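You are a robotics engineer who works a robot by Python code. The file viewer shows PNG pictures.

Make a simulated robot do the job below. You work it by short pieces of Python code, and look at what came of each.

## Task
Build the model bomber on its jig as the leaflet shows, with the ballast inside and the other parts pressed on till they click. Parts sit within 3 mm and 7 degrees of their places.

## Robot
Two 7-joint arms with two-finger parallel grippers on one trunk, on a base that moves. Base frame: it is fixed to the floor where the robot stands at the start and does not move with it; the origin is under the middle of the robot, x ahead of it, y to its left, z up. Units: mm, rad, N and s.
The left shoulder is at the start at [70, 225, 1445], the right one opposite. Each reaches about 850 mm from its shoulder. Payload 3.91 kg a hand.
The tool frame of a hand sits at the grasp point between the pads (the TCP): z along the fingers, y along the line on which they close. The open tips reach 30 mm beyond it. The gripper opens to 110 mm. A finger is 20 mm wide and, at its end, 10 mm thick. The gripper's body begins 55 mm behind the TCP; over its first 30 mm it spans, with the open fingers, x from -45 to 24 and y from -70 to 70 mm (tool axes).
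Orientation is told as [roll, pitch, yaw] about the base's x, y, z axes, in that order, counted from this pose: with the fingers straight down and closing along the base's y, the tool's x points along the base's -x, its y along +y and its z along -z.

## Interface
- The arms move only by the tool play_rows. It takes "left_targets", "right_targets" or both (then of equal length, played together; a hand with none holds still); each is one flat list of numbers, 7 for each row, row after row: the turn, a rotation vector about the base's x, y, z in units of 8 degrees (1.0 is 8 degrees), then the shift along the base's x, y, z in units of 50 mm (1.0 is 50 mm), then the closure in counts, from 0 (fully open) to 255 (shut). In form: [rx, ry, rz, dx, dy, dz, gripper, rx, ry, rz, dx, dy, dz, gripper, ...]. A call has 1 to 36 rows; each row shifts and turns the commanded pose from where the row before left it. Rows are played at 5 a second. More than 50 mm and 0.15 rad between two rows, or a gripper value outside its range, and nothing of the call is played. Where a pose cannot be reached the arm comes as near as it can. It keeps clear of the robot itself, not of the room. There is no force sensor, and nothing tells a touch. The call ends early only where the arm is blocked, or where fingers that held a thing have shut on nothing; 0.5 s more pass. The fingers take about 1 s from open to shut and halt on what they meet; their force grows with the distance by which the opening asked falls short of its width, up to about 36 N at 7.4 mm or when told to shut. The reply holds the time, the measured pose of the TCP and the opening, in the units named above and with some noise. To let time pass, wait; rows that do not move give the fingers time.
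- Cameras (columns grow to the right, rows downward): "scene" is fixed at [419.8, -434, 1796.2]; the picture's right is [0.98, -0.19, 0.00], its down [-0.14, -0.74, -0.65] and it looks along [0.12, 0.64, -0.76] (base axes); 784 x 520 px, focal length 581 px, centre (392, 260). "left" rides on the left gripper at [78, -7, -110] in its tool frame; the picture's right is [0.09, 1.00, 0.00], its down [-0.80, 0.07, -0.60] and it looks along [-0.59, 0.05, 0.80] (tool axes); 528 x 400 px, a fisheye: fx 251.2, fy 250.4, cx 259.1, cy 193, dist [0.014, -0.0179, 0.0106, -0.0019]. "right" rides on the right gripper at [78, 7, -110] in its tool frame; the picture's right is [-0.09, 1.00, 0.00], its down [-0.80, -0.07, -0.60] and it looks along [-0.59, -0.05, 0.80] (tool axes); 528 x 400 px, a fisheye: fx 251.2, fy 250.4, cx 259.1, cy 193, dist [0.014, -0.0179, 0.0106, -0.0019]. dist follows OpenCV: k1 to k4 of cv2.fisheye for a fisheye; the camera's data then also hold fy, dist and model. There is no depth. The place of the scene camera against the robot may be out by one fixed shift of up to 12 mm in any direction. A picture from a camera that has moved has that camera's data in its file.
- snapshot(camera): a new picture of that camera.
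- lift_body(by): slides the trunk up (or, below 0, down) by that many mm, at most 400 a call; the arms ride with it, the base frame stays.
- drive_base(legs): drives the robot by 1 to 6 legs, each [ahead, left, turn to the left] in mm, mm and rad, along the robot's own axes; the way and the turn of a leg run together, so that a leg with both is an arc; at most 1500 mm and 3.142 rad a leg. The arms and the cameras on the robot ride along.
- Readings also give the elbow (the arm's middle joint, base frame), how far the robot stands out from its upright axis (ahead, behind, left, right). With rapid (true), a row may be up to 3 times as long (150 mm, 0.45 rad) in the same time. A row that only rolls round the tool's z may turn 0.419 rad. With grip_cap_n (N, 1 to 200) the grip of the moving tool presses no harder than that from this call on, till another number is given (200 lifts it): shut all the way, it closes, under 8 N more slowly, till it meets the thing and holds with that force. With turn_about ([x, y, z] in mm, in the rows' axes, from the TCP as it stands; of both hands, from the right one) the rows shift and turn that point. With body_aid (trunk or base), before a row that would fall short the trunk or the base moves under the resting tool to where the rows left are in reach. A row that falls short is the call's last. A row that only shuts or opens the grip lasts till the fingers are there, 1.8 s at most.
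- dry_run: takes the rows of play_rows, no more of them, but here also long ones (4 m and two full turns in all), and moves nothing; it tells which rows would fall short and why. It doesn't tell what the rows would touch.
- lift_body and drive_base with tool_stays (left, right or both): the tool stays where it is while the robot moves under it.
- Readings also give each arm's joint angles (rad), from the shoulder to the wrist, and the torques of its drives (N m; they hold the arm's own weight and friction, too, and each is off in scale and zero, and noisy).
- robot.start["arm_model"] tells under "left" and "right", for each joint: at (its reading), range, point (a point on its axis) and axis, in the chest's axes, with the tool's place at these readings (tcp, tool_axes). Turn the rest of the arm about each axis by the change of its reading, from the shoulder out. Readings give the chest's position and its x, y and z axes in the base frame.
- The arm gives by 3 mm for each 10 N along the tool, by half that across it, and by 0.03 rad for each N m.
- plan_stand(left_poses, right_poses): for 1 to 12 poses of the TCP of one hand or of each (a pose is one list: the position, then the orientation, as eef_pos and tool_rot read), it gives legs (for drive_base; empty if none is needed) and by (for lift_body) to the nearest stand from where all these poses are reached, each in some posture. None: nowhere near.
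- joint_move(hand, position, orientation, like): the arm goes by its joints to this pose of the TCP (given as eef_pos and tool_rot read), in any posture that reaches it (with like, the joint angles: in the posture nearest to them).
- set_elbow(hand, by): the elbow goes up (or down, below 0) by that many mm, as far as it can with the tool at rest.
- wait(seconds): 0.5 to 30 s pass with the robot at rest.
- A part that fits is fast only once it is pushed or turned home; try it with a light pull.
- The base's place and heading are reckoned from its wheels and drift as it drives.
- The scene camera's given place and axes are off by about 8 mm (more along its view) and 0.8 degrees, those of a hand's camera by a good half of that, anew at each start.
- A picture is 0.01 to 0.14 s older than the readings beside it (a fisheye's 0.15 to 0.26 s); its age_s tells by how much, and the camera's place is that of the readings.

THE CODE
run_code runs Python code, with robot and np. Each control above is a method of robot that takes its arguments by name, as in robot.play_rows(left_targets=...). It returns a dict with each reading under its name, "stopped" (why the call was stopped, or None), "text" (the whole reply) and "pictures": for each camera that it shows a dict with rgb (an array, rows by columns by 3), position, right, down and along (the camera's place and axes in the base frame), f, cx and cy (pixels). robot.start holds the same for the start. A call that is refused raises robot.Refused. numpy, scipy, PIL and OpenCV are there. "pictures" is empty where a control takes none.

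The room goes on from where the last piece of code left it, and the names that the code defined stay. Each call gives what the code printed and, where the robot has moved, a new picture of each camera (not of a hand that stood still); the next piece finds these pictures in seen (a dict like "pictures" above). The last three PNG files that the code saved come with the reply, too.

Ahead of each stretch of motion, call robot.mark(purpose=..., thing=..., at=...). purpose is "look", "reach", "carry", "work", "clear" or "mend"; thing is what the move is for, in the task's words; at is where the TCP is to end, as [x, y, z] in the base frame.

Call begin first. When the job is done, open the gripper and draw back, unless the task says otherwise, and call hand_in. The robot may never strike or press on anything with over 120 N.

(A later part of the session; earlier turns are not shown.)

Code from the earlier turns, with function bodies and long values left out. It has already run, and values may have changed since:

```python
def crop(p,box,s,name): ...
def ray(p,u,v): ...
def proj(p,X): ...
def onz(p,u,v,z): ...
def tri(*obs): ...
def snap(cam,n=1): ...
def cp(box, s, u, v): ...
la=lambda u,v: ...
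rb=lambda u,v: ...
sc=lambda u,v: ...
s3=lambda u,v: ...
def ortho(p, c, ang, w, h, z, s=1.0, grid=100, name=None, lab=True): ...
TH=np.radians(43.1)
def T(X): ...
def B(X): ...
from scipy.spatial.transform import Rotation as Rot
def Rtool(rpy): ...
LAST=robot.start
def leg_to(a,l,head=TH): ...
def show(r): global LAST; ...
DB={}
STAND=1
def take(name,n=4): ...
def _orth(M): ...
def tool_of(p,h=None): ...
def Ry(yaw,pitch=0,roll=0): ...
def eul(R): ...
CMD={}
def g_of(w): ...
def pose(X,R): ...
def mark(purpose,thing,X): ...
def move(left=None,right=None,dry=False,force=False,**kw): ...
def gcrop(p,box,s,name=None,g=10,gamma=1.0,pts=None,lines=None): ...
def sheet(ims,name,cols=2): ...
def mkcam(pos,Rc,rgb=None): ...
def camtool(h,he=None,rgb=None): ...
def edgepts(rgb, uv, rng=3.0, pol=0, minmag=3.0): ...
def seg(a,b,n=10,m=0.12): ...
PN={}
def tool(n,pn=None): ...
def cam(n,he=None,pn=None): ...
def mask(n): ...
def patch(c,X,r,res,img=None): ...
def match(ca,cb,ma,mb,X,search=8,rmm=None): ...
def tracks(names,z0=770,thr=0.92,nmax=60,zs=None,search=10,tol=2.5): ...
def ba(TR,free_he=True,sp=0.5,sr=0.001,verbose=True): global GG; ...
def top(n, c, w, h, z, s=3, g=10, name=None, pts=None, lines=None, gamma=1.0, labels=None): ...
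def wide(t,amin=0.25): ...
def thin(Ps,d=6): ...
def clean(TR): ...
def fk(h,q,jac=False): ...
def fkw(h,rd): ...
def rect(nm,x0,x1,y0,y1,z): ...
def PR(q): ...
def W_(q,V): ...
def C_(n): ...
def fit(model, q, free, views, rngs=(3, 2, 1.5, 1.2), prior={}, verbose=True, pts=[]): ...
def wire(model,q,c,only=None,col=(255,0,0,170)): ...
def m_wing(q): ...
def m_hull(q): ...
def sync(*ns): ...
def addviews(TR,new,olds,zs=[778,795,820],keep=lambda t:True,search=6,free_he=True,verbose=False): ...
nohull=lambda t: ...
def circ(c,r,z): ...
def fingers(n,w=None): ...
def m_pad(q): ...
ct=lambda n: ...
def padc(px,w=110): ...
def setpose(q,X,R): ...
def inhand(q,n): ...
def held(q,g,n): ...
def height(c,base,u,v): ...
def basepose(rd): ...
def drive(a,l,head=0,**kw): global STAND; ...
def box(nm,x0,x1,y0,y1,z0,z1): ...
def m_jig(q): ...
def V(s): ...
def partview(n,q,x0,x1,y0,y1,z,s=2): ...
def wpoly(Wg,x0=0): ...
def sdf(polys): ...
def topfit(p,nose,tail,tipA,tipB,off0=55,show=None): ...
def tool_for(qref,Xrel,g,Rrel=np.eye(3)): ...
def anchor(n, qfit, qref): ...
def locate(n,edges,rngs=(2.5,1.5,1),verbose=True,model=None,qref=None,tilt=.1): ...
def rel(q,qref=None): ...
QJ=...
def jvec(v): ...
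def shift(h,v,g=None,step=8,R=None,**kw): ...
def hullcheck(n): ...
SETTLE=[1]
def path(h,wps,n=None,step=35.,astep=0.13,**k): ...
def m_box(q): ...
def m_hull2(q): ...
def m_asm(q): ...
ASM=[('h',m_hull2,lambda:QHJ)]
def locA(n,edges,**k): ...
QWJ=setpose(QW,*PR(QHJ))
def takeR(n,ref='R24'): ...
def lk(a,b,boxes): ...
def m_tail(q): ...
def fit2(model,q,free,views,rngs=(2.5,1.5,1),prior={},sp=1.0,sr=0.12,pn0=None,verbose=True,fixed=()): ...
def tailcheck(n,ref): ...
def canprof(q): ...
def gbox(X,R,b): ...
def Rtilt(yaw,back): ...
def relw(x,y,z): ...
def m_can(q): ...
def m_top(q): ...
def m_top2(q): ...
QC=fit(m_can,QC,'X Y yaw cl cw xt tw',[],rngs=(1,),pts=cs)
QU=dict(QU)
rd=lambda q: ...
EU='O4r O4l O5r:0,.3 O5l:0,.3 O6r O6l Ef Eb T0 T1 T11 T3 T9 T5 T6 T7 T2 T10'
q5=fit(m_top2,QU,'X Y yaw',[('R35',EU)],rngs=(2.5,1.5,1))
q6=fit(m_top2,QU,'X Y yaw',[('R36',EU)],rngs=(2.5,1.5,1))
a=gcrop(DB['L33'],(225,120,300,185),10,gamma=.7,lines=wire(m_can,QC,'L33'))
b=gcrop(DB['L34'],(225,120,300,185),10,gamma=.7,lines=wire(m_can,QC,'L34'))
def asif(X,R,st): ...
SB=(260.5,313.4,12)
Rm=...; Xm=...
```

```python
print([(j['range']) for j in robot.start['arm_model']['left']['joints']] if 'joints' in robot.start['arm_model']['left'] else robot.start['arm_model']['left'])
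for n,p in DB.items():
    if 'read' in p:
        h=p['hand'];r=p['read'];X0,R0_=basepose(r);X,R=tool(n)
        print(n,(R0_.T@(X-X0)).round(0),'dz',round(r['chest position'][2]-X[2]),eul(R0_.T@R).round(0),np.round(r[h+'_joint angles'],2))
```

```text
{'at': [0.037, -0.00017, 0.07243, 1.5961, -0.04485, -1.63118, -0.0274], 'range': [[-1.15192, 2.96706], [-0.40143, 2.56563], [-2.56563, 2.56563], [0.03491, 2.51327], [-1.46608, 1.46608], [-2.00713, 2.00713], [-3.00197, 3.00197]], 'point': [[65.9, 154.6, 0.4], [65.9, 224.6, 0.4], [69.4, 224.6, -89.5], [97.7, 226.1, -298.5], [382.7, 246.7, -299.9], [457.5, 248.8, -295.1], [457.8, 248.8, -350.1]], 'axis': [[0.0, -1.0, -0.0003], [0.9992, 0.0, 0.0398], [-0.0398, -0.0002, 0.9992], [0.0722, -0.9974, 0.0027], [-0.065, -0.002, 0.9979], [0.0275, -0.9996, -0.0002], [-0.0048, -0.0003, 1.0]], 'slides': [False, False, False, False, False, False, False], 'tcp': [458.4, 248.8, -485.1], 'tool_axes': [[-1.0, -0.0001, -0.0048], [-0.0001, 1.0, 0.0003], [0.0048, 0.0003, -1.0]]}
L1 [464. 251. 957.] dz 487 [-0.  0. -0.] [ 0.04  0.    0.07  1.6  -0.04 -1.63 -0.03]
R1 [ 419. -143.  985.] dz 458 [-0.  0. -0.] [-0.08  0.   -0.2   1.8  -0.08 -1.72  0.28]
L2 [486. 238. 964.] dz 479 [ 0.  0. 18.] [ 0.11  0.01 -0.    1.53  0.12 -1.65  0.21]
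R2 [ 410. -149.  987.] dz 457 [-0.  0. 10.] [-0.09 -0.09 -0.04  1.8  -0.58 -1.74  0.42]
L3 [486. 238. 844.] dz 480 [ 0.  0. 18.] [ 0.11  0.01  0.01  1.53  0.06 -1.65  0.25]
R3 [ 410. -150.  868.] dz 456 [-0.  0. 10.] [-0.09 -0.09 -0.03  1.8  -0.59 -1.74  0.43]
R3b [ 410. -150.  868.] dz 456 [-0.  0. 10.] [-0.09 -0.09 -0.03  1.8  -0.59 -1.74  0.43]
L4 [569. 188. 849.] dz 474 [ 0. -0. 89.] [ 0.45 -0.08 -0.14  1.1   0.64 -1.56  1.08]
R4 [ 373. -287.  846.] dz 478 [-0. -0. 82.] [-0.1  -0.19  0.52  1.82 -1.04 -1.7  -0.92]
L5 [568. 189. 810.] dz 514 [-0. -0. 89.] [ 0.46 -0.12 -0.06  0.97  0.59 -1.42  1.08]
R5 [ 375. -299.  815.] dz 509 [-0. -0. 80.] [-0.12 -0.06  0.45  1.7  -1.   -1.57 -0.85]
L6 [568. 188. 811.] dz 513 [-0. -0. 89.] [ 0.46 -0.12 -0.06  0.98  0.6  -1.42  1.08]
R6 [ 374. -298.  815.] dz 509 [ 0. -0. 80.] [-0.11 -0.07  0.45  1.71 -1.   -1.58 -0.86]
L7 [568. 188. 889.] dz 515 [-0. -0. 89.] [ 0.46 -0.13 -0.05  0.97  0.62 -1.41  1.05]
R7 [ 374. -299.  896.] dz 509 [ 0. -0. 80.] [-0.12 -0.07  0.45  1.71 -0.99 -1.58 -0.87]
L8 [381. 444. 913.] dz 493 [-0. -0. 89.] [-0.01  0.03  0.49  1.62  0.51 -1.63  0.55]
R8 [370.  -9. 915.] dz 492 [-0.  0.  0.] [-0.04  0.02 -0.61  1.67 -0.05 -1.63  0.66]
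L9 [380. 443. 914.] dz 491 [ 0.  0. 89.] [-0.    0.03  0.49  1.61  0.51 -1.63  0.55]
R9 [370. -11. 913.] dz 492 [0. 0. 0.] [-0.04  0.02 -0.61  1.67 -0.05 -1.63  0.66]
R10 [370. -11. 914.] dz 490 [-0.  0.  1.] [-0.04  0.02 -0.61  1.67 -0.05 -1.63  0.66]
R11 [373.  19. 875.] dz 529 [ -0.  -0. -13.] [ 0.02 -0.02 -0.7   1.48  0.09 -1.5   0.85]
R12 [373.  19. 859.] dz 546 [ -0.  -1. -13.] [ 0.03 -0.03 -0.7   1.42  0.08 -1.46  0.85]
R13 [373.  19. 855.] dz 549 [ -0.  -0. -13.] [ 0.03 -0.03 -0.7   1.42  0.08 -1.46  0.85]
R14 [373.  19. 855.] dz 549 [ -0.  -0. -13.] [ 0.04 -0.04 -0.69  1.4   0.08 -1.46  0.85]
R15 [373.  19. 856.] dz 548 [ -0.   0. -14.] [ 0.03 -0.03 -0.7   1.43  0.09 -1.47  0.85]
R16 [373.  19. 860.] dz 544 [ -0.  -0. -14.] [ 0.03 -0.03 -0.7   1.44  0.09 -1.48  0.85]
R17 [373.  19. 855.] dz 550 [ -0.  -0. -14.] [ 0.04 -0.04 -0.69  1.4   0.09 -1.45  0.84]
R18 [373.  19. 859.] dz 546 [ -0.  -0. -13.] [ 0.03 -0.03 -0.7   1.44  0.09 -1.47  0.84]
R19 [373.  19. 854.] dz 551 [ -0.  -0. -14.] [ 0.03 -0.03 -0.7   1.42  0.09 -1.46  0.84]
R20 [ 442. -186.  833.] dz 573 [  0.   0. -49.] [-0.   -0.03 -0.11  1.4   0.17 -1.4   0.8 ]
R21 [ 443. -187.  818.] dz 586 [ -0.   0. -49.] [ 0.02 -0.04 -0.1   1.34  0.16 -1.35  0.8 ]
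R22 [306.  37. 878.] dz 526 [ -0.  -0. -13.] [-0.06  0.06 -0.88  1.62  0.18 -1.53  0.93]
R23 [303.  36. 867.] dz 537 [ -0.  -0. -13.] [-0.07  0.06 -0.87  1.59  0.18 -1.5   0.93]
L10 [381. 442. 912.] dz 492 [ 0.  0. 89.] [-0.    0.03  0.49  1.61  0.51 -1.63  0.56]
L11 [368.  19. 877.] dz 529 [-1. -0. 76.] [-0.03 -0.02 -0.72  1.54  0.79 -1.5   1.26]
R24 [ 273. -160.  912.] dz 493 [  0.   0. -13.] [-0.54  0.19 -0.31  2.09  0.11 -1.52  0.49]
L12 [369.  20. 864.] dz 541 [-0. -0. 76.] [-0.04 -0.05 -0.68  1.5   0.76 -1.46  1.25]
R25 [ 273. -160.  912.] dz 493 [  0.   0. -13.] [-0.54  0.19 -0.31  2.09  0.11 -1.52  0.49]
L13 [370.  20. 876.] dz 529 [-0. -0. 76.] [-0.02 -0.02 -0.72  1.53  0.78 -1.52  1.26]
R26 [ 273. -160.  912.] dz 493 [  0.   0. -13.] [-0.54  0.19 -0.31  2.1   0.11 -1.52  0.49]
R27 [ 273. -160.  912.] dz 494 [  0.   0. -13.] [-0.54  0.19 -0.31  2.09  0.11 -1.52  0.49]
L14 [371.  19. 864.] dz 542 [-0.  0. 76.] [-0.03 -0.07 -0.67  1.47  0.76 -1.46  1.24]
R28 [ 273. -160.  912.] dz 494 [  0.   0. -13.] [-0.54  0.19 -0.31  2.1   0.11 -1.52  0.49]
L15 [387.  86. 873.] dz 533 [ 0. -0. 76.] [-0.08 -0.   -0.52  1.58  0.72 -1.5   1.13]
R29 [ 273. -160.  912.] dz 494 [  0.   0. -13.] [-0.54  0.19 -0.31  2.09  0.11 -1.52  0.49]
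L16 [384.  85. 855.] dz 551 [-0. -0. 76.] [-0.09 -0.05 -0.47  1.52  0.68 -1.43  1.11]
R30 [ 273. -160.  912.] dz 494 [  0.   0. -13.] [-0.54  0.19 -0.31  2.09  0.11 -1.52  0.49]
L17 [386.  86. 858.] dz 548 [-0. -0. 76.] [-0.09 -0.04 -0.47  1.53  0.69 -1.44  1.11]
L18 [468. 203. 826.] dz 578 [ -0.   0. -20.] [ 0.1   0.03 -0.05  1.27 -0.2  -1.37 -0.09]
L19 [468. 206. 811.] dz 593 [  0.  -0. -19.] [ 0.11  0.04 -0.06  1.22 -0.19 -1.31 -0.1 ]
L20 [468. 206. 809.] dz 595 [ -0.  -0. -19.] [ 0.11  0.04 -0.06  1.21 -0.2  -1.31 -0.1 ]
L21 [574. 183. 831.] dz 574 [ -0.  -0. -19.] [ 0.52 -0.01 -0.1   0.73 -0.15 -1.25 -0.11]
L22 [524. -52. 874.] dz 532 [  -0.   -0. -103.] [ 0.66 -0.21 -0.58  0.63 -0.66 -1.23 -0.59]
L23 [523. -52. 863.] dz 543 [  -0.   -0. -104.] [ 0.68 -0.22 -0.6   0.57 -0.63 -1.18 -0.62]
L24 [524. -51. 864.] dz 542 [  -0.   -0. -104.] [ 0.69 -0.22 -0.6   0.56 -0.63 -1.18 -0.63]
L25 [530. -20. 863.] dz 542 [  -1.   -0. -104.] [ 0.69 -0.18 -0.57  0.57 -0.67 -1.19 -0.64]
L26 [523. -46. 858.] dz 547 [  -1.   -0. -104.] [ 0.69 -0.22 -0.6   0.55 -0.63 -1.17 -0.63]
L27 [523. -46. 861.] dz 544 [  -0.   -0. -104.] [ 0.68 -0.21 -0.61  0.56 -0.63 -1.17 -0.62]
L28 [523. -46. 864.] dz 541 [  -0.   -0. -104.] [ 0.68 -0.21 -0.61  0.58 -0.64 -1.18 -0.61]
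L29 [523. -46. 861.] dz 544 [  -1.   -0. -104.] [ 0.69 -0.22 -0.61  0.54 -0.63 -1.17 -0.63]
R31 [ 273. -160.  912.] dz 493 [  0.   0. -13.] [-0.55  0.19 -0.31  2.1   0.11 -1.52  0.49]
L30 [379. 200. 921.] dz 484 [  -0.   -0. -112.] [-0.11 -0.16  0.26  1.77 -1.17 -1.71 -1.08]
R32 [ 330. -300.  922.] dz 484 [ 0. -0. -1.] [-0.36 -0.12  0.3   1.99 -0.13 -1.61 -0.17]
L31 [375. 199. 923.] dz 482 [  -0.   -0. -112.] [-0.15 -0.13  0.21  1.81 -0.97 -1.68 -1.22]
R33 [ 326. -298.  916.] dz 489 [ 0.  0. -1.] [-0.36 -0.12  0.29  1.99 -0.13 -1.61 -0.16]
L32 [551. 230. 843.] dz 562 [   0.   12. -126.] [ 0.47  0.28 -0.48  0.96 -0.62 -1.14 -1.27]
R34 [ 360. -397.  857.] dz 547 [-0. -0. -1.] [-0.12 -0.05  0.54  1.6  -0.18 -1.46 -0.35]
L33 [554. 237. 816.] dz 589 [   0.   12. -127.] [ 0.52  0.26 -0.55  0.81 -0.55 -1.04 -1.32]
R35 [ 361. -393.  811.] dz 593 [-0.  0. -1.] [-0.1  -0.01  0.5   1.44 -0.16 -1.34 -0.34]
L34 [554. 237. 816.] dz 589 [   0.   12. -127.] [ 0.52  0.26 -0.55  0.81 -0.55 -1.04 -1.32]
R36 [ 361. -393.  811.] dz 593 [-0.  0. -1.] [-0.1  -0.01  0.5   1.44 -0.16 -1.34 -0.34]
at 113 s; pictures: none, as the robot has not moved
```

```python
mark('carry','upper hull and canopy',(641,409,865))
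r=robot.lift_body(by=40);show(r)
dz=r['chest position'][2]-1404.5;print('dz',dz)
for h in CMD: CMD[h][0]=CMD[h][0]+[0,0,40]
SETTLE[0]=0
r=move(left=[((960,-30,885),Rtilt(-115,-10),None),((790,40,930),Rtilt(-13.7,0),None)],
       right=[((775,-662,900),None,None),((663,-634,950),None,None)],step=35,astep=0.14)
take('L35');take('R37')
lk('R36','R37',dict(rec=(228,38,268,125),line=(220,18,270,34)));lk('L34','L35',dict(can=(251,135,273,170)))
```

```text
t 113.7 stopped None
left [987.611 -34.662 853.9  ] [   0.      11.918 -126.981] w 17.6 q [0.52, 0.26, -0.538, 0.81, -0.534, -1.044, -1.339] tau [13.93, 2.12, 2.98, 7.56, 0.21, -0.19, -0.08] elb [ 656.317   17.881 1194.8  ]
right [ 793.711 -664.54   850.9  ] [ 0.     0.229 -0.701] w 31.9 q [-0.098, -0.01, 0.503, 1.433, -0.161, -1.339, -0.332] tau [4.23, 3.52, 1.41, 10.36, 0.09, -0.14, 0.01] elb [ 485.265 -503.133 1142.1  ]
base [ 431.528 -271.655] 0.04372197335098578 chest z 1444.4 [613.0, 265.0, 363.0, 447.0]
dz 39.90000000000009
16 rows: every row is in reach
!! stopped in row 1 (right hand): the arm was blocked; the commanded pose is now the measured one time: 116.7
left_eef_pos: [741.8, 650.1, 854.5]
left_tool_rot: [-0.001, 0.209, -1.461]
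left_gripper_width: 17.6
left_joint angles: [0.517, 0.264, -0.534, 0.815, -0.539, -1.045, -1.337]
left_joint torques: [13.32, 2.17, 2.85, 7.52, 0.24, -0.17, -0.1]
left_elbow: [466.6, 460.5, 1202.1]
right_eef_pos: [1015.7, 73.4, 849.7]
right_tool_rot: [0.014, 0.0, 0.753]
right_gripper_width: 31.9
right_joint angl
left t=116.7 cmd [790.  40. 930.] [  0.    0.  -13.7] | read [985.8 -32.2 854.5] w 17.6
   q [0.517, 0.264, -0.534, 0.815, -0.539, -1.045, -1.337] tau [13.32, 2.17, 2.85, 7.52, 0.24, -0.17, -0.1] elb [ 655.   17. 1202.] trunk 0.0
right t=116.7 cmd [ 663. -634.  950.] [ 0.    0.   -0.77] | read [ 791.8 -640.4  849.7] w 31.9
   q [-0.119, 0.401, 0.155, 1.34, -1.004, -1.058, 0.822] tau [4.54, 6.43, 4.4, 8.3, 0.13, -0.01, -0.02] elb [ 483. -618. 1173.] trunk 0.0
EXTRA ["left joints allow a turn about the tool's z of: [3.316, -3.316]", "right joints allow a turn about the tool's z of: [3.665, -4.712]", 'stopped in row 1 (right hand): the arm was blocked; the commanded pose is now the measured one']
Traceback (most recent call last):
  File "code96", line 6, in <module>
    r=move(left=[((960,-30,885),Rtilt(-115,-10),None),((790,40,930),Rtilt(-13.7,0),None)],
  File "code12", line 14, in move
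    if r['stopped'] or any('out of reach' in l for l in extra): raise RuntimeError('ended early')
                                                                ^^^^^^^^^^^^^^^^^^^^^^^^^^^^^^^^^
RuntimeError: ended early
at 117 s; pictures: scene, right, left
```

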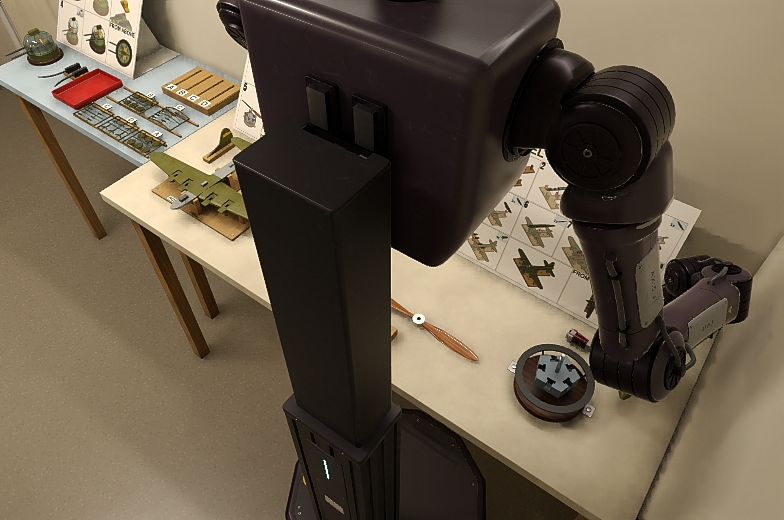

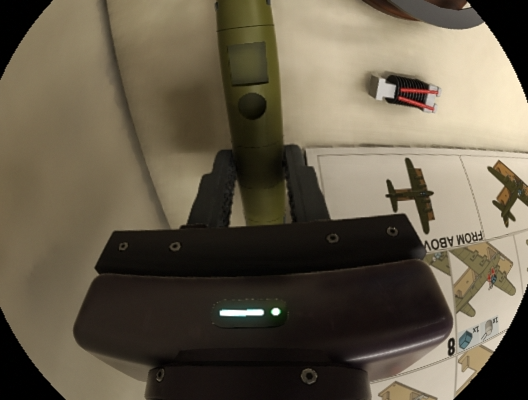

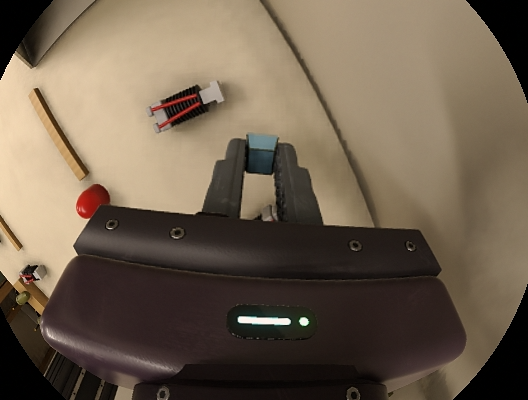

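```python
print(LAST['text'])
take('L35');take('R37')
lk('R36','R37',dict(rec=(228,38,268,125),line=(220,18,270,34)));lk('L34','L35',dict(can=(251,135,273,170)))
def joints_w(h,q=None,rd=None):
    rd=rd or LAST;q=rd[h+'_joint angles'] if q is None else q
    X,R,J,pt=fk(h,q,True);x,y,hd=rd['robot x, y, heading'];Rb=Rot.from_euler('z',hd).as_matrix()
    return np.array([T(Rb@(p+[5,0,0])+[x,y,1444-rd['trunk travel left (down, up)'][1]]) for p in pt+[X]])
print(joints_w('right').round(0));print(joints_w('right',DB['R36']['read']['right_joint angles']).round(0))
s=snap('scene',4);gcrop(s,(540,180,784,440),4,'a.png',g=20,gamma=.7)
top('R37',(800,-660),300,400,779.5,s=2.5,g=20,name='b.png')
top('R36',(800,-660),300,400,779.5,s=2.5,g=20,name='c.png')
```

```text
time: 116.7
left_eef_pos: [741.8, 650.1, 854.5]
left_tool_rot: [-0.001, 0.209, -1.461]
left_gripper_width: 17.6
left_joint angles: [0.517, 0.264, -0.534, 0.815, -0.539, -1.045, -1.337]
left_joint torques: [13.32, 2.17, 2.85, 7.52, 0.24, -0.17, -0.1]
left_elbow: [466.6, 460.5, 1202.1]
right_eef_pos: [1015.7, 73.4, 849.7]
right_tool_rot: [0.014, 0.0, 0.753]
right_gripper_width: 31.9
right_joint angles: [-0.119, 0.401, 0.155, 1.34, -1.004, -1.058, 0.822]
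right_joint torques: [4.54, 6.43, 4.4, 8.3, 0.13, -0.01, -0.02]
right_elbow: [774.8, -121.5, 1173.2]
left joints allow a turn about the tool's z of: [3.316, -3.316]
right joints allow a turn about the tool's z of: [3.665, -4.712]
trunk travel left (down, up): [-940.0, 0.0]
robot x, y, heading: [496.0, 93.1, 0.754]
stands out: [613.0, 265.0, 364.0, 480.0]
chest position: [500.5, 94.8, 1445.7]
chest axes: [[0.7297, 0.6838, -0.0034], [-0.6838, 0.7297, 0.0006], [0.0029, 0.0019, 1.0]]
stopped in row 1 (right hand): the arm was blocked; the commanded pose is now the measured one
rec [-0.05  0.14] | line [0.11 0.19] | 
can [-0.01  0.09] | 
[[ 497. -426. 1444.]
 [ 497. -496. 1444.]
 [ 487. -531. 1362.]
 [ 485. -616. 1169.]
 [ 746. -687. 1077.]
 [ 790. -639. 1041.]
 [ 791. -638.  986.]
 [ 791. -636.  851.]]
[[ 497. -426. 1444.]
 [ 497. -496. 1444.]
 [ 488. -495. 1355.]
 [ 486. -502. 1144.]
 [ 724. -636. 1061.]
 [ 793. -661. 1044.]
 [ 793. -661.  989.]
 [ 794. -661.  854.]]
at 117 s; pictures: a.png, b.png, c.png
```

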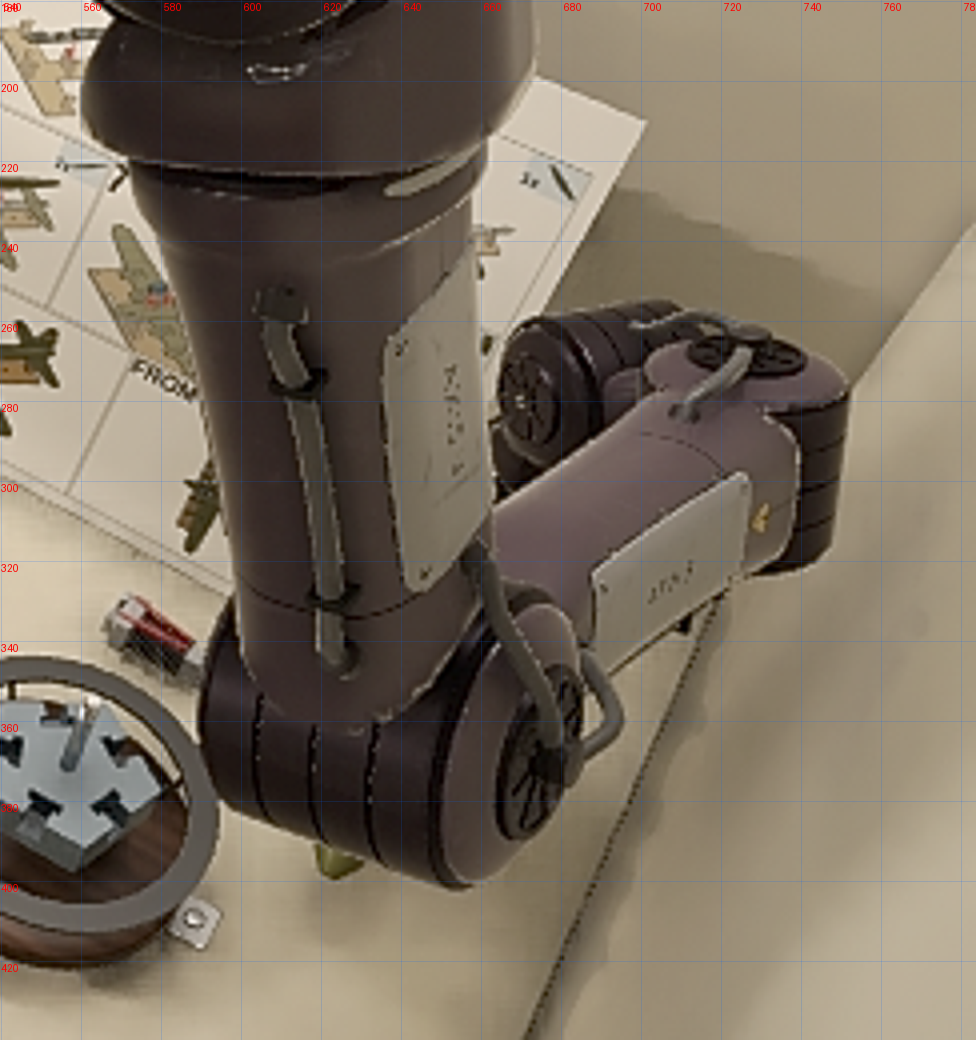

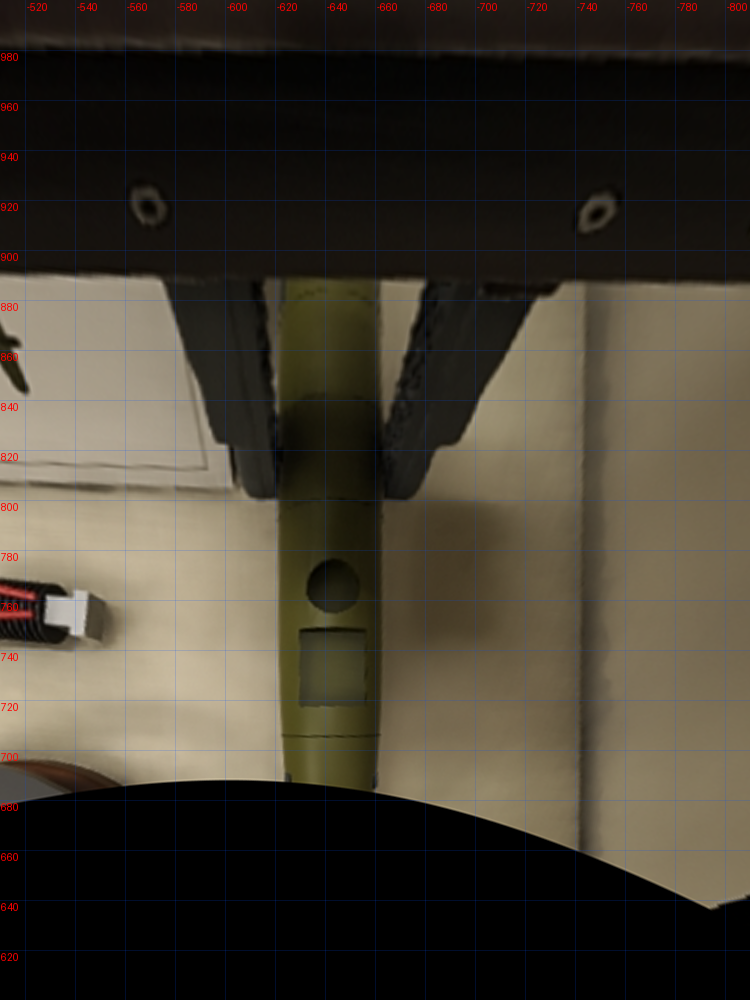

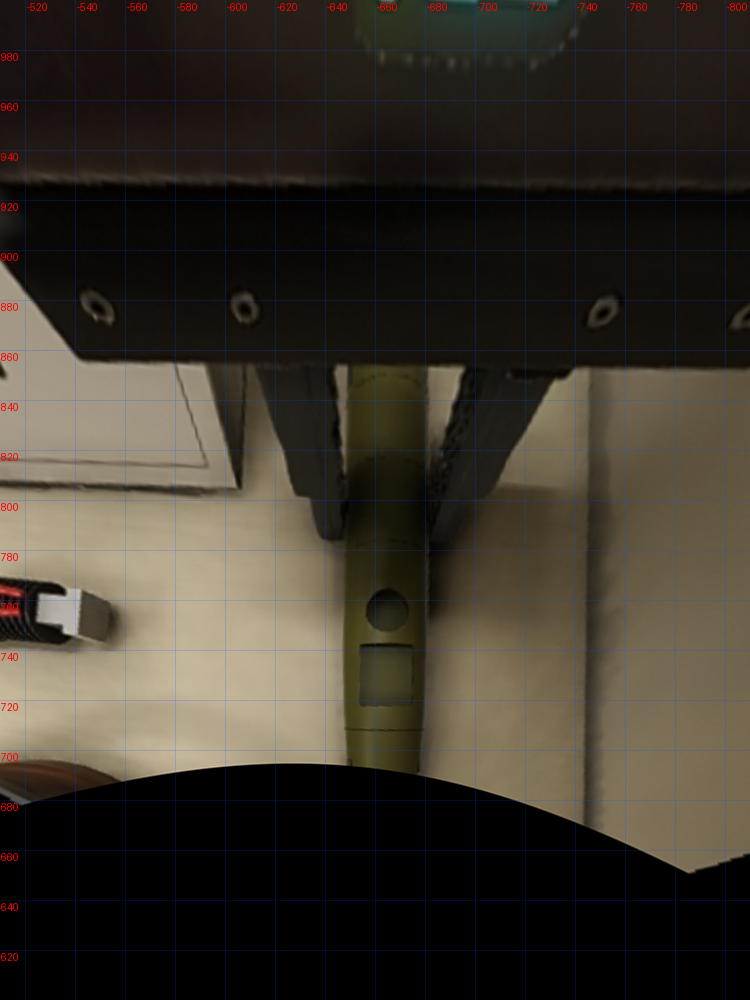

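```python
sync('L35','R37')
def tochest(X,R,rd=None,st=None):
    rd=rd or LAST;X0,R0_=basepose(rd)
    if st is not None: X0=np.array([st[0],st[1],0.]);R0_=Rot.from_euler('z',st[2],degrees=True).as_matrix()
    zt=1444-rd['trunk travel left (down, up)'][1] if st is None or len(st)<4 else st[3]
    return R0_.T@(np.array(X,float)-[X0[0],X0[1],zt])-[4,0,-2],R0_.T@R
def ikstep(h,q,X,R):
    q=np.array(q,float)
    for it in range(30):
        Xc,Rc,J,_=fk(h,q,True);e=np.r_[(X-Xc)/300,Rot.from_matrix(R@Rc.T).as_rotvec()];J=J.copy();J[:3]/=300
        if np.abs(e).max()<1e-4: break
        q+=J.T@np.linalg.solve(J@J.T+1e-4*np.eye(6),e)
    return q,np.abs(e).max()
def sim(h,wps,q=None,st=None,start=None,pr=True):
    q=np.array(LAST[h+'_joint angles'] if q is None else q);Xp,Rp=fk(h,q)
    for X,R in wps:
        Xc,Rc=tochest(X,R,st=st)
        for t in np.linspace(0,1,21)[1:]:
            q,e=ikstep(h,q,Xp+(Xc-Xp)*t,Rot.from_rotvec(Rot.from_matrix(Rc@Rp.T).as_rotvec()*t).as_matrix()@Rp)
        Xp,Rp=Xc,Rc;pt=fk(h,q,True)[3]
        if pr: print(np.round(X),q.round(2),'err %.3f'%e,'elbow(rel)',pt[3].round(0),'j5(rel)',pt[4].round(0))
    return q
q36=DB['R36']['read']['right_joint angles']
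print('failed path from old posture');sim('right',[((775,-662,900),Ry(-.8)),((663,-634,950),Ry(-.8))],q36)
print('from now');sim('right',[((792,-640,900),Ry(-.8)),((760,-635,950),Ry(-.8))])
# self motion
q=np.array(LAST['right_joint angles']);Xc,Rc=fk('right',q)
for i in range(14):
    J=fk('right',q,True)[2].copy();J[:3]/=300;nv=np.linalg.svd(J)[2][-1];nv*=-np.sign(nv[1]);q,e=ikstep('right',q+.1*nv,Xc,Rc);pt=fk('right',q,True)[3];print(q.round(2),pt[3].round(0),pt[4].round(0))
```

```text
sync left [195.32 -72.62 -75.18] [  13.46    4.77 -112.68]
sync right [ 127.6    -6.78 -101.22] [0.76 0.02 0.77]
failed path from old posture
[ 775 -662  900] [-0.16 -0.07  0.56  1.65 -0.19 -1.48 -0.36] err 0.000 elbow(rel) [  37. -213. -299.] j5(rel) [ 275. -364. -345.]
[ 663 -634  950] [-0.43 -0.36  0.69  2.08 -0.28 -1.52 -0.47] err 0.000 elbow(rel) [ -37. -130. -266.] j5(rel) [ 166. -328. -298.]
from now
[ 792 -640  900] [-0.09  0.33  0.32  1.46 -1.31 -1.22  1.01] err 0.000 elbow(rel) [  59. -329. -282.] j5(rel) [ 323. -428. -326.]
[ 760 -635  950] [-0.09  0.29  0.43  1.62 -1.86 -1.25  1.47] err 0.000 elbow(rel) [  60. -320. -285.] j5(rel) [ 321. -435. -279.]
[-0.12  0.36  0.2   1.35 -0.98 -1.09  0.76] [  51. -335. -279.] [ 310. -415. -370.]
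[-0.13  0.32  0.24  1.35 -0.95 -1.13  0.69] [  49. -325. -283.] [ 306. -412. -372.]
[-0.13  0.28  0.28  1.36 -0.91 -1.16  0.62] [  48. -315. -286.] [ 303. -409. -374.]
[-0.14  0.25  0.31  1.37 -0.87 -1.19  0.55] [  46. -305. -289.] [ 299. -405. -376.]
[-0.14  0.21  0.34  1.38 -0.83 -1.21  0.48] [  45. -296. -291.] [ 296. -401. -378.]
[-0.14  0.18  0.36  1.39 -0.78 -1.24  0.4 ] [  44. -287. -293.] [ 294. -397. -379.]
[-0.14  0.15  0.39  1.4  -0.72 -1.25  0.33] [  44. -279. -295.] [ 291. -392. -381.]
[-0.14  0.13  0.4   1.41 -0.67 -1.27  0.26] [  43. -271. -296.] [ 289. -387. -382.]
[-0.14  0.1   0.42  1.42 -0.61 -1.28  0.18] [  43. -264. -297.] [ 288. -382. -383.]
[-0.14  0.08  0.43  1.43 -0.55 -1.3   0.11] [  43. -257. -298.] [ 287. -377. -384.]
[-0.14  0.05  0.44  1.44 -0.48 -1.31  0.04] [  43. -250. -298.] [ 286. -372. -384.]
[-0.14  0.03  0.45  1.44 -0.42 -1.32 -0.03] [  43. -244. -299.] [ 286. -367. -385.]
[-0.14  0.01  0.45  1.45 -0.35 -1.32 -0.1 ] [  43. -238. -299.] [ 287. -361. -385.]
[-0.13 -0.    0.46  1.45 -0.29 -1.33 -0.18] [  44. -233. -299.] [ 287. -356. -385.]
at 117 s; pictures: none, as the robot has not moved
```

```python
CMD['left'][1]=Rtilt(-126.9,-12);CMD['right'][1]=Ry(0.0)@Rot.from_euler('x',0.76,degrees=True).as_matrix() if False else CMD['right'][1]
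mark('mend','upper hull',CMD['right'][0])
r=robot.set_elbow(hand='right',by=-28);show(r);print(r['text'].split('\n')[-2:])
print(joints_w('right').round(0))
sim('right',[((791,-640,900),Ry(-.8)),((785,-636,945),Ry(-.8))])
sim('left',[((960,-30,885),Rtilt(-115,-10)),((810,40,925),Rtilt(-13.7,0))])
```

```text
t 117.9 stopped None
left [986.236 -31.595 856.1  ] [  -0.057   11.86  -126.809] w 17.6 q [0.518, 0.262, -0.534, 0.813, -0.539, -1.047, -1.337] tau [13.6, 2.06, 3.05, 7.34, 0.23, -0.16, -0.11] elb [ 655.495   19.198 1201.6  ]
right [ 791.352 -638.228  849.6  ] [0.745 0.057 0.044] w 31.9 q [-0.138, 0.059, 0.442, 1.436, -0.504, -1.307, 0.058] tau [4.04, 4.81, 1.88, 10.26, 0.17, 0.03, 0.05] elb [ 473.672 -524.743 1149.1  ]
base [ 425.755 -270.36 ] 0.2156093118902329 chest z 1444.1 [613.0, 265.0, 364.0, 424.0]
['chest position: [501.0, 95.0, 1444.1]', 'chest axes: [[0.7293, 0.6842, -0.0034], [-0.6842, 0.7293, -0.0001], [0.0024, 0.0024, 1.0]]']
[[ 497. -425. 1444.]
 [ 498. -495. 1444.]
 [ 485. -501. 1355.]
 [ 475. -522. 1146.]
 [ 719. -644. 1061.]
 [ 792. -639. 1042.]
 [ 792. -638.  987.]
 [ 793. -636.  852.]]
[ 791 -640  900] [-0.14 -0.02  0.52  1.61 -0.56 -1.47  0.06] err 0.000 elbow(rel) [  42. -231. -299.] j5(rel) [ 285. -374. -344.]
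[ 785 -636  945] [-0.13 -0.11  0.6   1.77 -0.61 -1.61  0.01] err 0.000 elbow(rel) [  45. -203. -299.] j5(rel) [ 279. -367. -310.]
[960 -30 885] [ 0.39  0.26 -0.35  1.03 -0.62 -1.25 -1.16] err 0.000 elbow(rel) [ 196.  294. -262.] j5(rel) [ 468.  258. -341.]
[810  40 925] [-0.17 -0.05  0.29  1.72 -0.16 -1.55 -0.38] err 0.000 elbow(rel) [  35.  216. -298.] j5(rel) [ 307.  299. -325.]
at 118 s; pictures: scene
```

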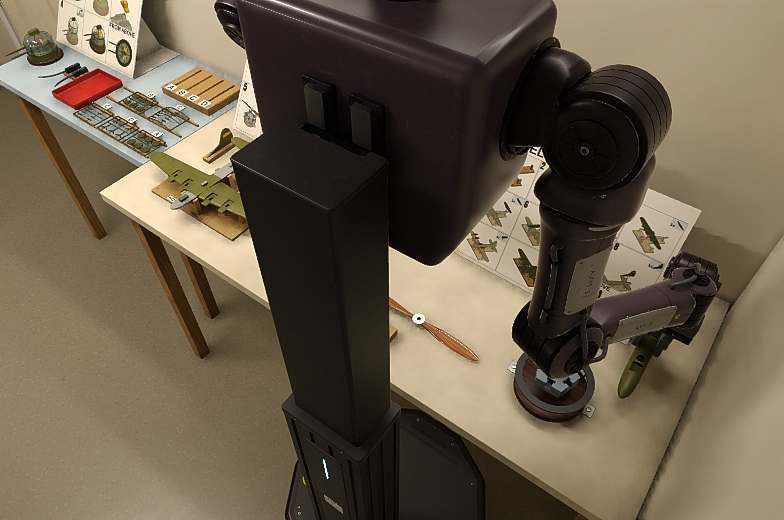

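```python
take('L36');take('R38');sync('L36','R38')
mark('carry','upper hull and canopy',(641,409,865))
r=move(left=[((960,-30,885),Rtilt(-115,-10),None),((810,40,925),Rtilt(-13.7,0),None)],
       right=[((791,-640,942),Ry(-0.5),None)],step=35,astep=0.14)
take('L37');take('R39')
lk('R36','R39',dict(rec=(228,38,268,125),line=(220,18,270,34)));lk('L34','L37',dict(can=(251,135,273,170)))
```

```text
sync left [0.91 1.53 1.66] [-0.1   0.01 -0.02]
sync right [1.79 1.24 1.61] [0.12 0.06 0.12]
16 rows: every row is in reach
left t=121.7 cmd [810.  40. 925.] [  0.    0.  -13.7] | read [809.2  39.7 926.3] w 17.6
   q [-0.169, -0.045, 0.302, 1.721, -0.194, -1.552, -0.351] tau [5.79, 2.07, -0.49, 8.67, -0.11, -0.12, -0.12] elb [ 462.  -58. 1149.] trunk 0.0
right t=121.7 cmd [ 791. -640.  942.] [ 0.   0.  -0.5] | read [ 790.3 -640.1  942. ] w 31.9
   q [-0.113, -0.096, 0.593, 1.737, -0.606, -1.595, 0.016] tau [4.1, 3.47, 0.38, 10.19, 0.12, -0.04, 0.04] elb [ 477. -481. 1148.] trunk 0.0
EXTRA ["left joints allow a turn about the tool's z of: [3.84, -4.887]", "right joints allow a turn about the tool's z of: [4.538, -3.665]"]
rec [-0.03  0.25] | line [0.04 0.37] | 
can [0.11 0.19] |
at 122 s; pictures: scene, right, left
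```

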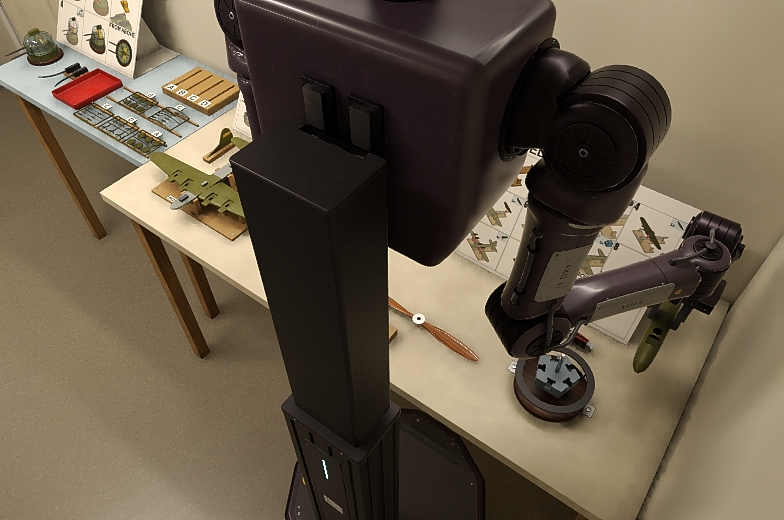

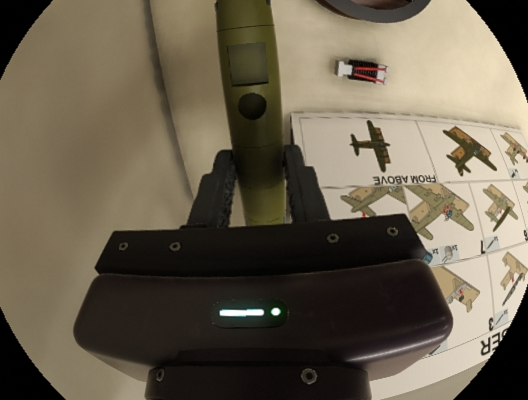

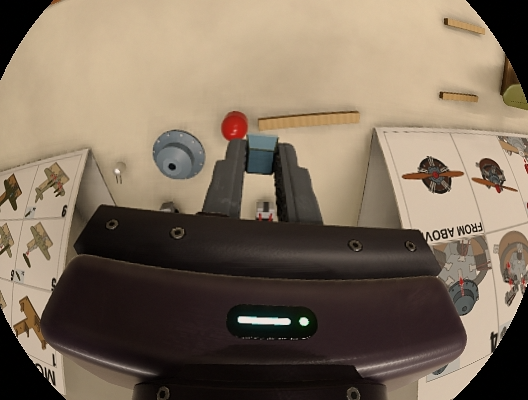

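```python
qR0=[-0.05,0,-0.1,1.55,0,-1.5,0.3];qL0=[-0.05,0,-0.1,1.55,0,-1.5,-0.1]
np.set_printoptions(linewidth=200,suppress=True)
for st in [(260,313,12),(262,330,19)]:
    print('=====',st)
    print('R hull');sim('right',[((641,409,900),Ry(-1.7)),((641,409,850),Ry(-1.7))],qR0,st+(1444,))
    print('L canopy');sim('left',[((585,411,900),Rtilt(-1.7,-12)),((585,411,875),Rtilt(-1.7,-12))],qL0,st+(1444,))
    print('L press tail');sim('left',[((740,406,868),Rtilt(-1.7,15))],qL0,st+(1444,))
    zt=1394
    print('R turret');sim('right',[((842,-148,810),Rtilt(-16,30))],qR0,st+(zt,));sim('right',[((585,410,875),Rtilt(-1.7,30))],qR0,st+(zt,))
    print('L fin');sim('left',[((785,530,840),Rtilt(-1.7,10)),((745,406,910),Rtilt(-1.7,10))],qL0,st+(zt,))
    print('R engines')
    for X in [(535,-5,830),(535,-65,830),(535,-125,830),(535,-185,830),(590,316,862),(585,454,862),(595,504,862)]: sim('right',[(X,Ry(-1.7))],qR0,st+(zt,))
for st in [(260,313,12),(262,330,16),(262,330,19)]:
  for X in [(585,454,862),(595,504,862)]:
    Xa,Ra=asif(np.array(X)+[0,0,50],Ry(-1.7),st);print(st,X,end=' ');d=move(right=[(Xa,Ra,None)],dry=True,step=45,astep=8)
```

```text
===== (260, 313, 12)
R hull
[641 409 900] [ 0.06 -0.08 -0.66  1.38  0.24 -1.47  0.67] err 0.000 elbow(rel) [  99. -190. -296.] j5(rel) [ 321.  -16. -344.]
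[641 409 850] [ 0.08 -0.12 -0.62  1.19  0.21 -1.32  0.66] err 0.000 elbow(rel) [ 105. -178. -294.] j5(rel) [ 322.  -15. -383.]
L canopy
[585 411 900] [-0.05 -0.04 -0.57  1.49  0.14 -1.67  0.19] err 0.000 elbow(rel) [  69.  203. -299.] j5(rel) [ 305.   50. -348.]
[585 411 875] [-0.04 -0.05 -0.55  1.4   0.13 -1.6   0.19] err 0.000 elbow(rel) [  72.  199. -299.] j5(rel) [ 306.   50. -368.]
L press tail
[740 406 868] [ 0.19 -0.14 -0.54  1.1   0.21 -1.08  0.12] err 0.000 elbow(rel) [ 138.  174. -287.] j5(rel) [ 369.   28. -373.]
R turret
[ 842 -148  810] [ 0.16  0.29  0.64  0.93 -0.27 -0.69  0.07] err 0.000 elbow(rel) [ 127. -322. -278.] j5(rel) [ 322. -497. -391.]
[585 410 875] [ 0.38  0.22 -1.65  1.56  0.94 -1.4   0.95] err 0.000 elbow(rel) [ 176. -270. -276.] j5(rel) [ 185.    2. -363.]
L fin
[785 530 840] [ 0.34 -0.1  -0.22  1.02  0.04 -1.2  -0.04] err 0.000 elbow(rel) [ 183.  192. -274.] j5(rel) [ 451.  126. -350.]
[745 406 910] [ 0.22 -0.12 -0.57  1.35  0.24 -1.43  0.11] err 0.000 elbow(rel) [ 148.  179. -285.] j5(rel) [ 387.   23. -297.]
R engines
[535  -5 830] [-0.49 -0.31  0.72  1.88 -0.4  -1.3  -0.14] err 0.000 elbow(rel) [ -56. -145. -263.] j5(rel) [ 132. -341. -352.]
[535 -65 830] [-0.32 -0.3   0.99  1.8  -0.5  -1.35 -0.29] err 0.000 elbow(rel) [ -15. -152. -280.] j5(rel) [ 123. -390. -355.]
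[ 535 -125  830] [-0.19 -0.21  1.18  1.68 -0.55 -1.38 -0.41] err 0.000 elbow(rel) [  17. -181. -293.] j5(rel) [ 115. -441. -358.]
[ 535 -185  830] [-0.12 -0.07  1.3   1.52 -0.57 -1.4  -0.5 ] err 0.000 elbow(rel) [  37. -224. -299.] j5(rel) [ 107. -495. -359.]
[590 316 862] [-0.22  0.13 -0.58  1.76  0.21 -1.5   0.63] err 0.000 elbow(rel) [  17. -254. -295.] j5(rel) [ 250.  -94. -335.]
[585 454 862] [ 0.05 -0.09 -0.85  1.4   0.3  -1.5   0.79] err 0.000 elbow(rel) [  95. -183. -296.] j5(rel) [ 280.   31. -335.]
[595 504 862] [ 0.15 -0.23 -0.86  1.19  0.31 -1.46  0.82] err 0.000 elbow(rel) [ 123. -142. -283.] j5(rel) [ 301.   77. -332.]
===== (262, 330, 19)
R hull
[641 409 900] [-0.05  0.01 -0.54  1.53  0.25 -1.48  0.66] err 0.000 elbow(rel) [  67. -217. -300.] j5(rel) [ 309.  -70. -345.]
[641 409 850] [-0.04 -0.04 -0.5   1.35  0.22 -1.33  0.65] err 0.000 elbow(rel) [  73. -204. -299.] j5(rel) [ 310.  -69. -384.]
L canopy
[585 411 900] [ 0.03 -0.1  -0.7   1.37  0.13 -1.66  0.21] err 0.000 elbow(rel) [  89.  182. -296.] j5(rel) [ 302.   -2. -347.]
[585 411 875] [ 0.04 -0.12 -0.68  1.28  0.13 -1.59  0.21] err 0.000 elbow(rel) [  93.  177. -295.] j5(rel) [ 303.   -3. -367.]
L press tail
[740 406 868] [ 0.27 -0.24 -0.66  0.94  0.2  -1.04  0.15] err 0.000 elbow(rel) [ 158.  141. -273.] j5(rel) [ 363.  -32. -370.]
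R turret
[ 842 -148  810] [ 0.08  0.32  0.86  0.94 -0.34 -0.68  0.04] err 0.000 elbow(rel) [ 101. -333. -278.] j5(rel) [ 252. -548. -391.]
[585 410 875] [ 0.4   0.34 -1.7   1.66  1.05 -1.44  0.98] err 0.000 elbow(rel) [ 176. -308. -267.] j5(rel) [ 178.  -39. -365.]
L fin
[785 530 840] [ 0.43 -0.19 -0.35  0.85  0.05 -1.15 -0.01] err 0.000 elbow(rel) [ 206.  162. -258.] j5(rel) [ 456.   55. -347.]
[745 406 910] [ 0.29 -0.22 -0.68  1.2   0.24 -1.4   0.11] err 0.000 elbow(rel) [ 164.  146. -273.] j5(rel) [ 380.  -40. -295.]
R engines
[535  -5 830] [-0.39 -0.41  1.04  1.87 -0.53 -1.29 -0.21] err 0.000 elbow(rel) [ -32. -120. -264.] j5(rel) [  85. -366. -351.]
[535 -65 830] [-0.23 -0.33  1.29  1.77 -0.6  -1.35 -0.36] err 0.000 elbow(rel) [   7. -145. -283.] j5(rel) [  70. -414. -355.]
[ 535 -125  830] [-0.14 -0.19  1.45  1.63 -0.62 -1.38 -0.47] err 0.000 elbow(rel) [  29. -187. -296.] j5(rel) [  56. -464. -358.]
[ 535 -185  830] [-0.1  -0.03  1.53  1.46 -0.61 -1.4  -0.56] err 0.000 elbow(rel) [  36. -238. -299.] j5(rel) [  42. -517. -359.]
[590 316 862] [-0.37  0.15 -0.43  1.87  0.21 -1.47  0.6 ] err 0.000 elbow(rel) [ -24. -262. -284.] j5(rel) [ 229. -138. -332.]
[585 454 862] [-0.04  0.01 -0.76  1.55  0.32 -1.51  0.8 ] err 0.000 elbow(rel) [  69. -215. -300.] j5(rel) [ 274.  -20. -336.]
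[595 504 862] [ 0.07 -0.11 -0.78  1.37  0.33 -1.5   0.82] err 0.000 elbow(rel) [ 102. -179. -294.] j5(rel) [ 300.   23. -334.]
(260, 313, 12) (585, 454, 862) 11 rows: every row is in reach
(260, 313, 12) (595, 504, 862) 12 rows: right hand would fall short: row 11 (row 11: the arm would meet the robot's body; short by 10.0 mm and 0.0 rad; another posture of the arm reaches the last pose; with body_aid the robot looks for a place from which the rows are in reach)
(262, 330, 16) (585, 454, 862) 10 rows: every row is in reach
(262, 330, 16) (595, 504, 862) 11 rows: every row is in reach
(262, 330, 19) (585, 454, 862) 10 rows: every row is in reach
(262, 330, 19) (595, 504, 862) 11 rows: every row is in reach
at 122 s; pictures: scene
```

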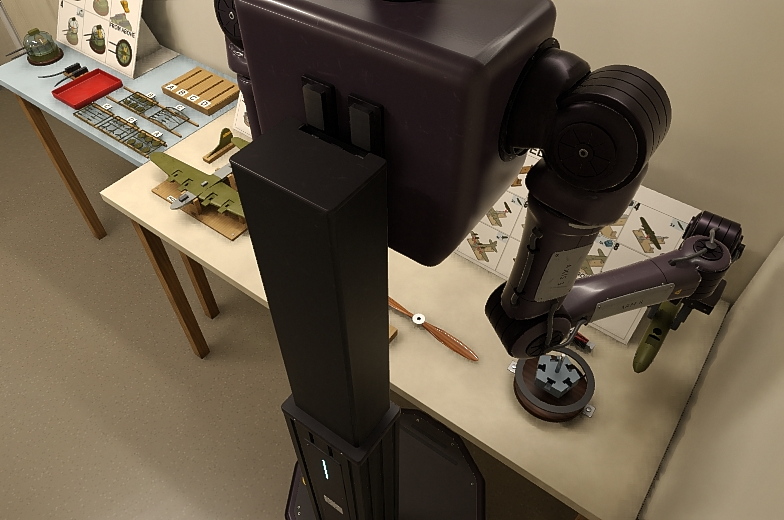

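```python
def basepose2(r):
    c=np.array(r['chest position']);ax=np.array(r['chest axes'][0]);hd=np.arctan2(ax[1],ax[0])-TH
    X=T(c-5*ax);X[2]=0;return X,Rot.from_euler('z',hd).as_matrix()
basepose=basepose2
def drives(pts):
    global STAND
    X0,R0_=basepose(LAST);x=X0[:2].copy();h=np.arctan2(R0_[1,0],R0_[0,0]);legs=[]
    for a,l,hd in pts:
        d=np.array([a,l])-x;th=np.radians(hd)-h if hd is not None else 0.;an=-(h+th/2);k=1 if abs(th)<1e-6 else (th/2)/np.sin(th/2)
        v=k*np.array([[np.cos(an),-np.sin(an)],[np.sin(an),np.cos(an)]])@d;legs.append([float(v[0]),float(v[1]),float(th)]);x=np.array([a,l],float);h+=th
    print(X0,legs);r=robot.drive_base(legs=legs);show(r);X1,R1_=basepose(r);STAND+=1;print(X1)
    for h in CMD: CMD[h][0]=X1+R1_@R0_.T@(CMD[h][0]-X0);CMD[h][1]=R1_@R0_.T@CMD[h][1]
    print([l for l in r['text'].split('\n') if not l.startswith(('time','left_','right_','trunk','robot x','stands','chest'))]);return r
print(basepose(LAST))
mark('carry','upper hull and canopy',(641,409,865))
r=drives([(236,-262,None),(252,342,13)])
take('L38');take('R40')
lk('R36','R40',dict(rec=(228,38,268,125),line=(220,18,270,34)));lk('L34','L38',dict(can=(251,135,273,170)))
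```

```text
(array([ 423.826, -273.378,    0.   ]), array([[ 1.   , -0.001,  0.   ],
       [ 0.001,  1.   ,  0.   ],
       [ 0.   ,  0.   ,  1.   ]]))
[ 423.826 -273.378    0.   ] [[-187.81089716123685, 11.62860042073396, 0.0], [84.85066600579103, 599.5199066797269, 0.2255589166132941]]
t 126.6 stopped None
left [555.805 725.226 926.1  ] [ 0.057 -0.057 -0.873] w 17.6 q [-0.175, -0.051, 0.309, 1.726, -0.197, -1.543, -0.356] tau [5.63, 2.48, -0.62, 8.33, 0.01, -0.07, -0.07] elb [ 239.844  554.426 1147.4  ]
right [689.565  58.533 940.3  ] [ 0.057 -0.115 12.305] w 31.9 q [-0.117, -0.096, 0.592, 1.74, -0.606, -1.59, 0.016] tau [4.62, 2.39, 0.45, 9.74, 0.15, -0.05, -0.01] elb [ 345.972  146.963 1146.3  ]
base [251.884 336.492] 12.820680804768342 chest z 1444.9 [432.0, 265.0, 371.0, 425.0]
[250.927 334.591   0.   ]
[]
rec [0.11 0.24] | line [0.09 0.38] | 
can [ 0.17 -0.12] |
at 127 s; pictures: scene, right, left
```

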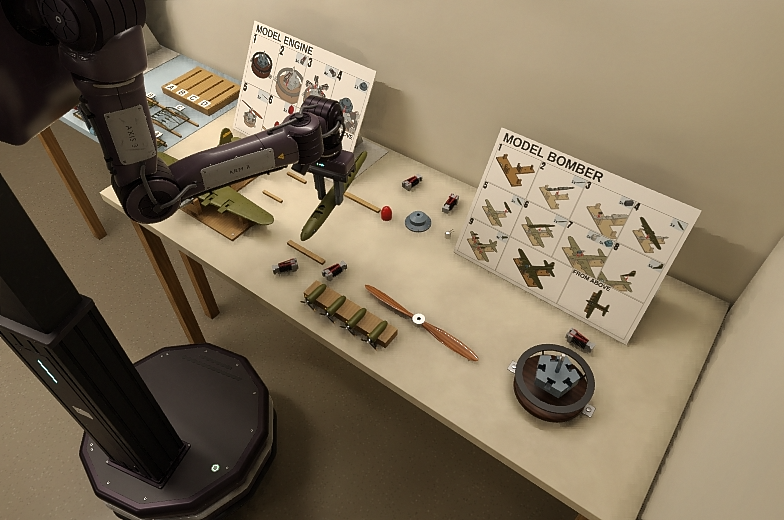

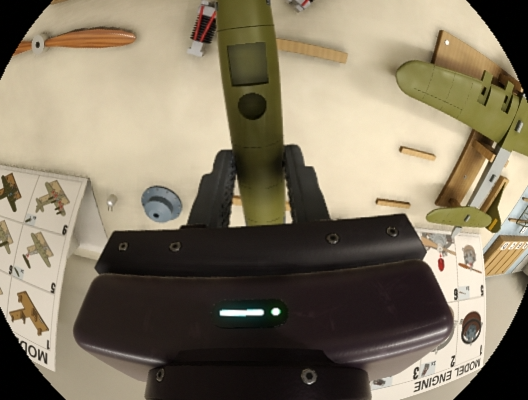

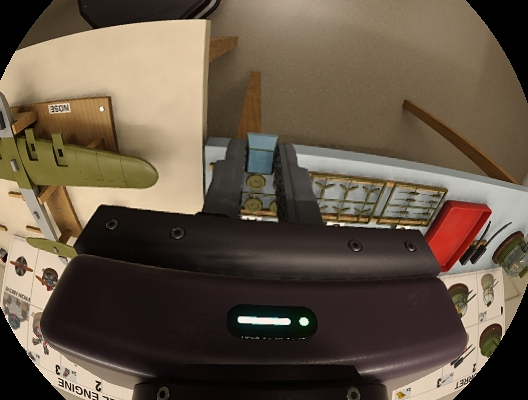

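```python
print(ASM, [k for k in m_wing(QWJ)], rd(QWJ))
MA=m_asm(None);mA=lambda q:MA
for n in('R40','L38'): print(n,tool(n)[0],eul(tool(n)[1]),CMD[DB[n]['hand']][0])
a=gcrop(DB['R40'],(380,10,528,250),5,gamma=.8,g=20,lines=wire(mA,QJ,'R40'));b=gcrop(DB['L38'],(0,50,170,290),5,gamma=.8,g=20,lines=wire(mA,QJ,'L38'));sheet([a,b],'a.png')
SC5=snap('scene',6);gcrop(SC5,(440,110,720,360),4,'b.png',g=0)
```

```text
[('h', <function m_hull2 at 0x7f7eef2ddbc0>, <function <lambda> at 0x7f7eef2dd940>)] ['Bf', 'Bb', 'Br', 'Bl', 'Hf', 'Hb', 'Hr', 'Hl', 'Gf', 'Gb', 'Gr', 'Gl', 'Cf', 'Cb', 'Cr', 'Cl', 'E0f', 'E0b', 'E0r', 'E0l', 'F0f', 'F0b', 'F0r', 'F0l', 'T0f', 'T0b', 'T0r', 'T0l', 'E1f', 'E1b', 'E1r', 'E1l', 'F1f', 'F1b', 'F1r', 'F1l', 'T1f', 'T1b', 'T1r', 'T1l', 'E2f', 'E2b', 'E2r', 'E2l', 'F2f', 'F2b', 'F2r', 'F2l', 'T2f', 'T2b', 'T2r', 'T2l', 'E3f', 'E3b', 'E3r', 'E3l', 'F3f', 'F3b', 'F3r', 'F3l', 'T3f', 'T3b', 'T3r', 'T3l'] {'X': 617.44, 'Y': 409.82, 'Z': 833.67, 'roll': 0.0, 'pitch': 0.0, 'yaw': -1.28, 'b0': -40.28, 'b1': 40.29, 'bw': 33.09, 'hl': 16.54, 'hw': 8.77, 't': 10.56, 'x1': -22.28, 'y1': 43.98, 'x2': -15.16, 'y2': 94.25, 'el': 9.84, 'ew': 6.15, 'ez': -9.4, 'tf': 24.78, 'tb': 17.0, 'tw': 16.7}
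R40 [687.797  57.049 941.139] [ 0.063 -0.108 12.346] [690.07   58.218 942.   ]
L38 [556.74  725.548 925.844] [ 0.139  0.128 -0.942] [558.262 725.591 925.   ]
at 127 s; pictures: a.png, b.png
```

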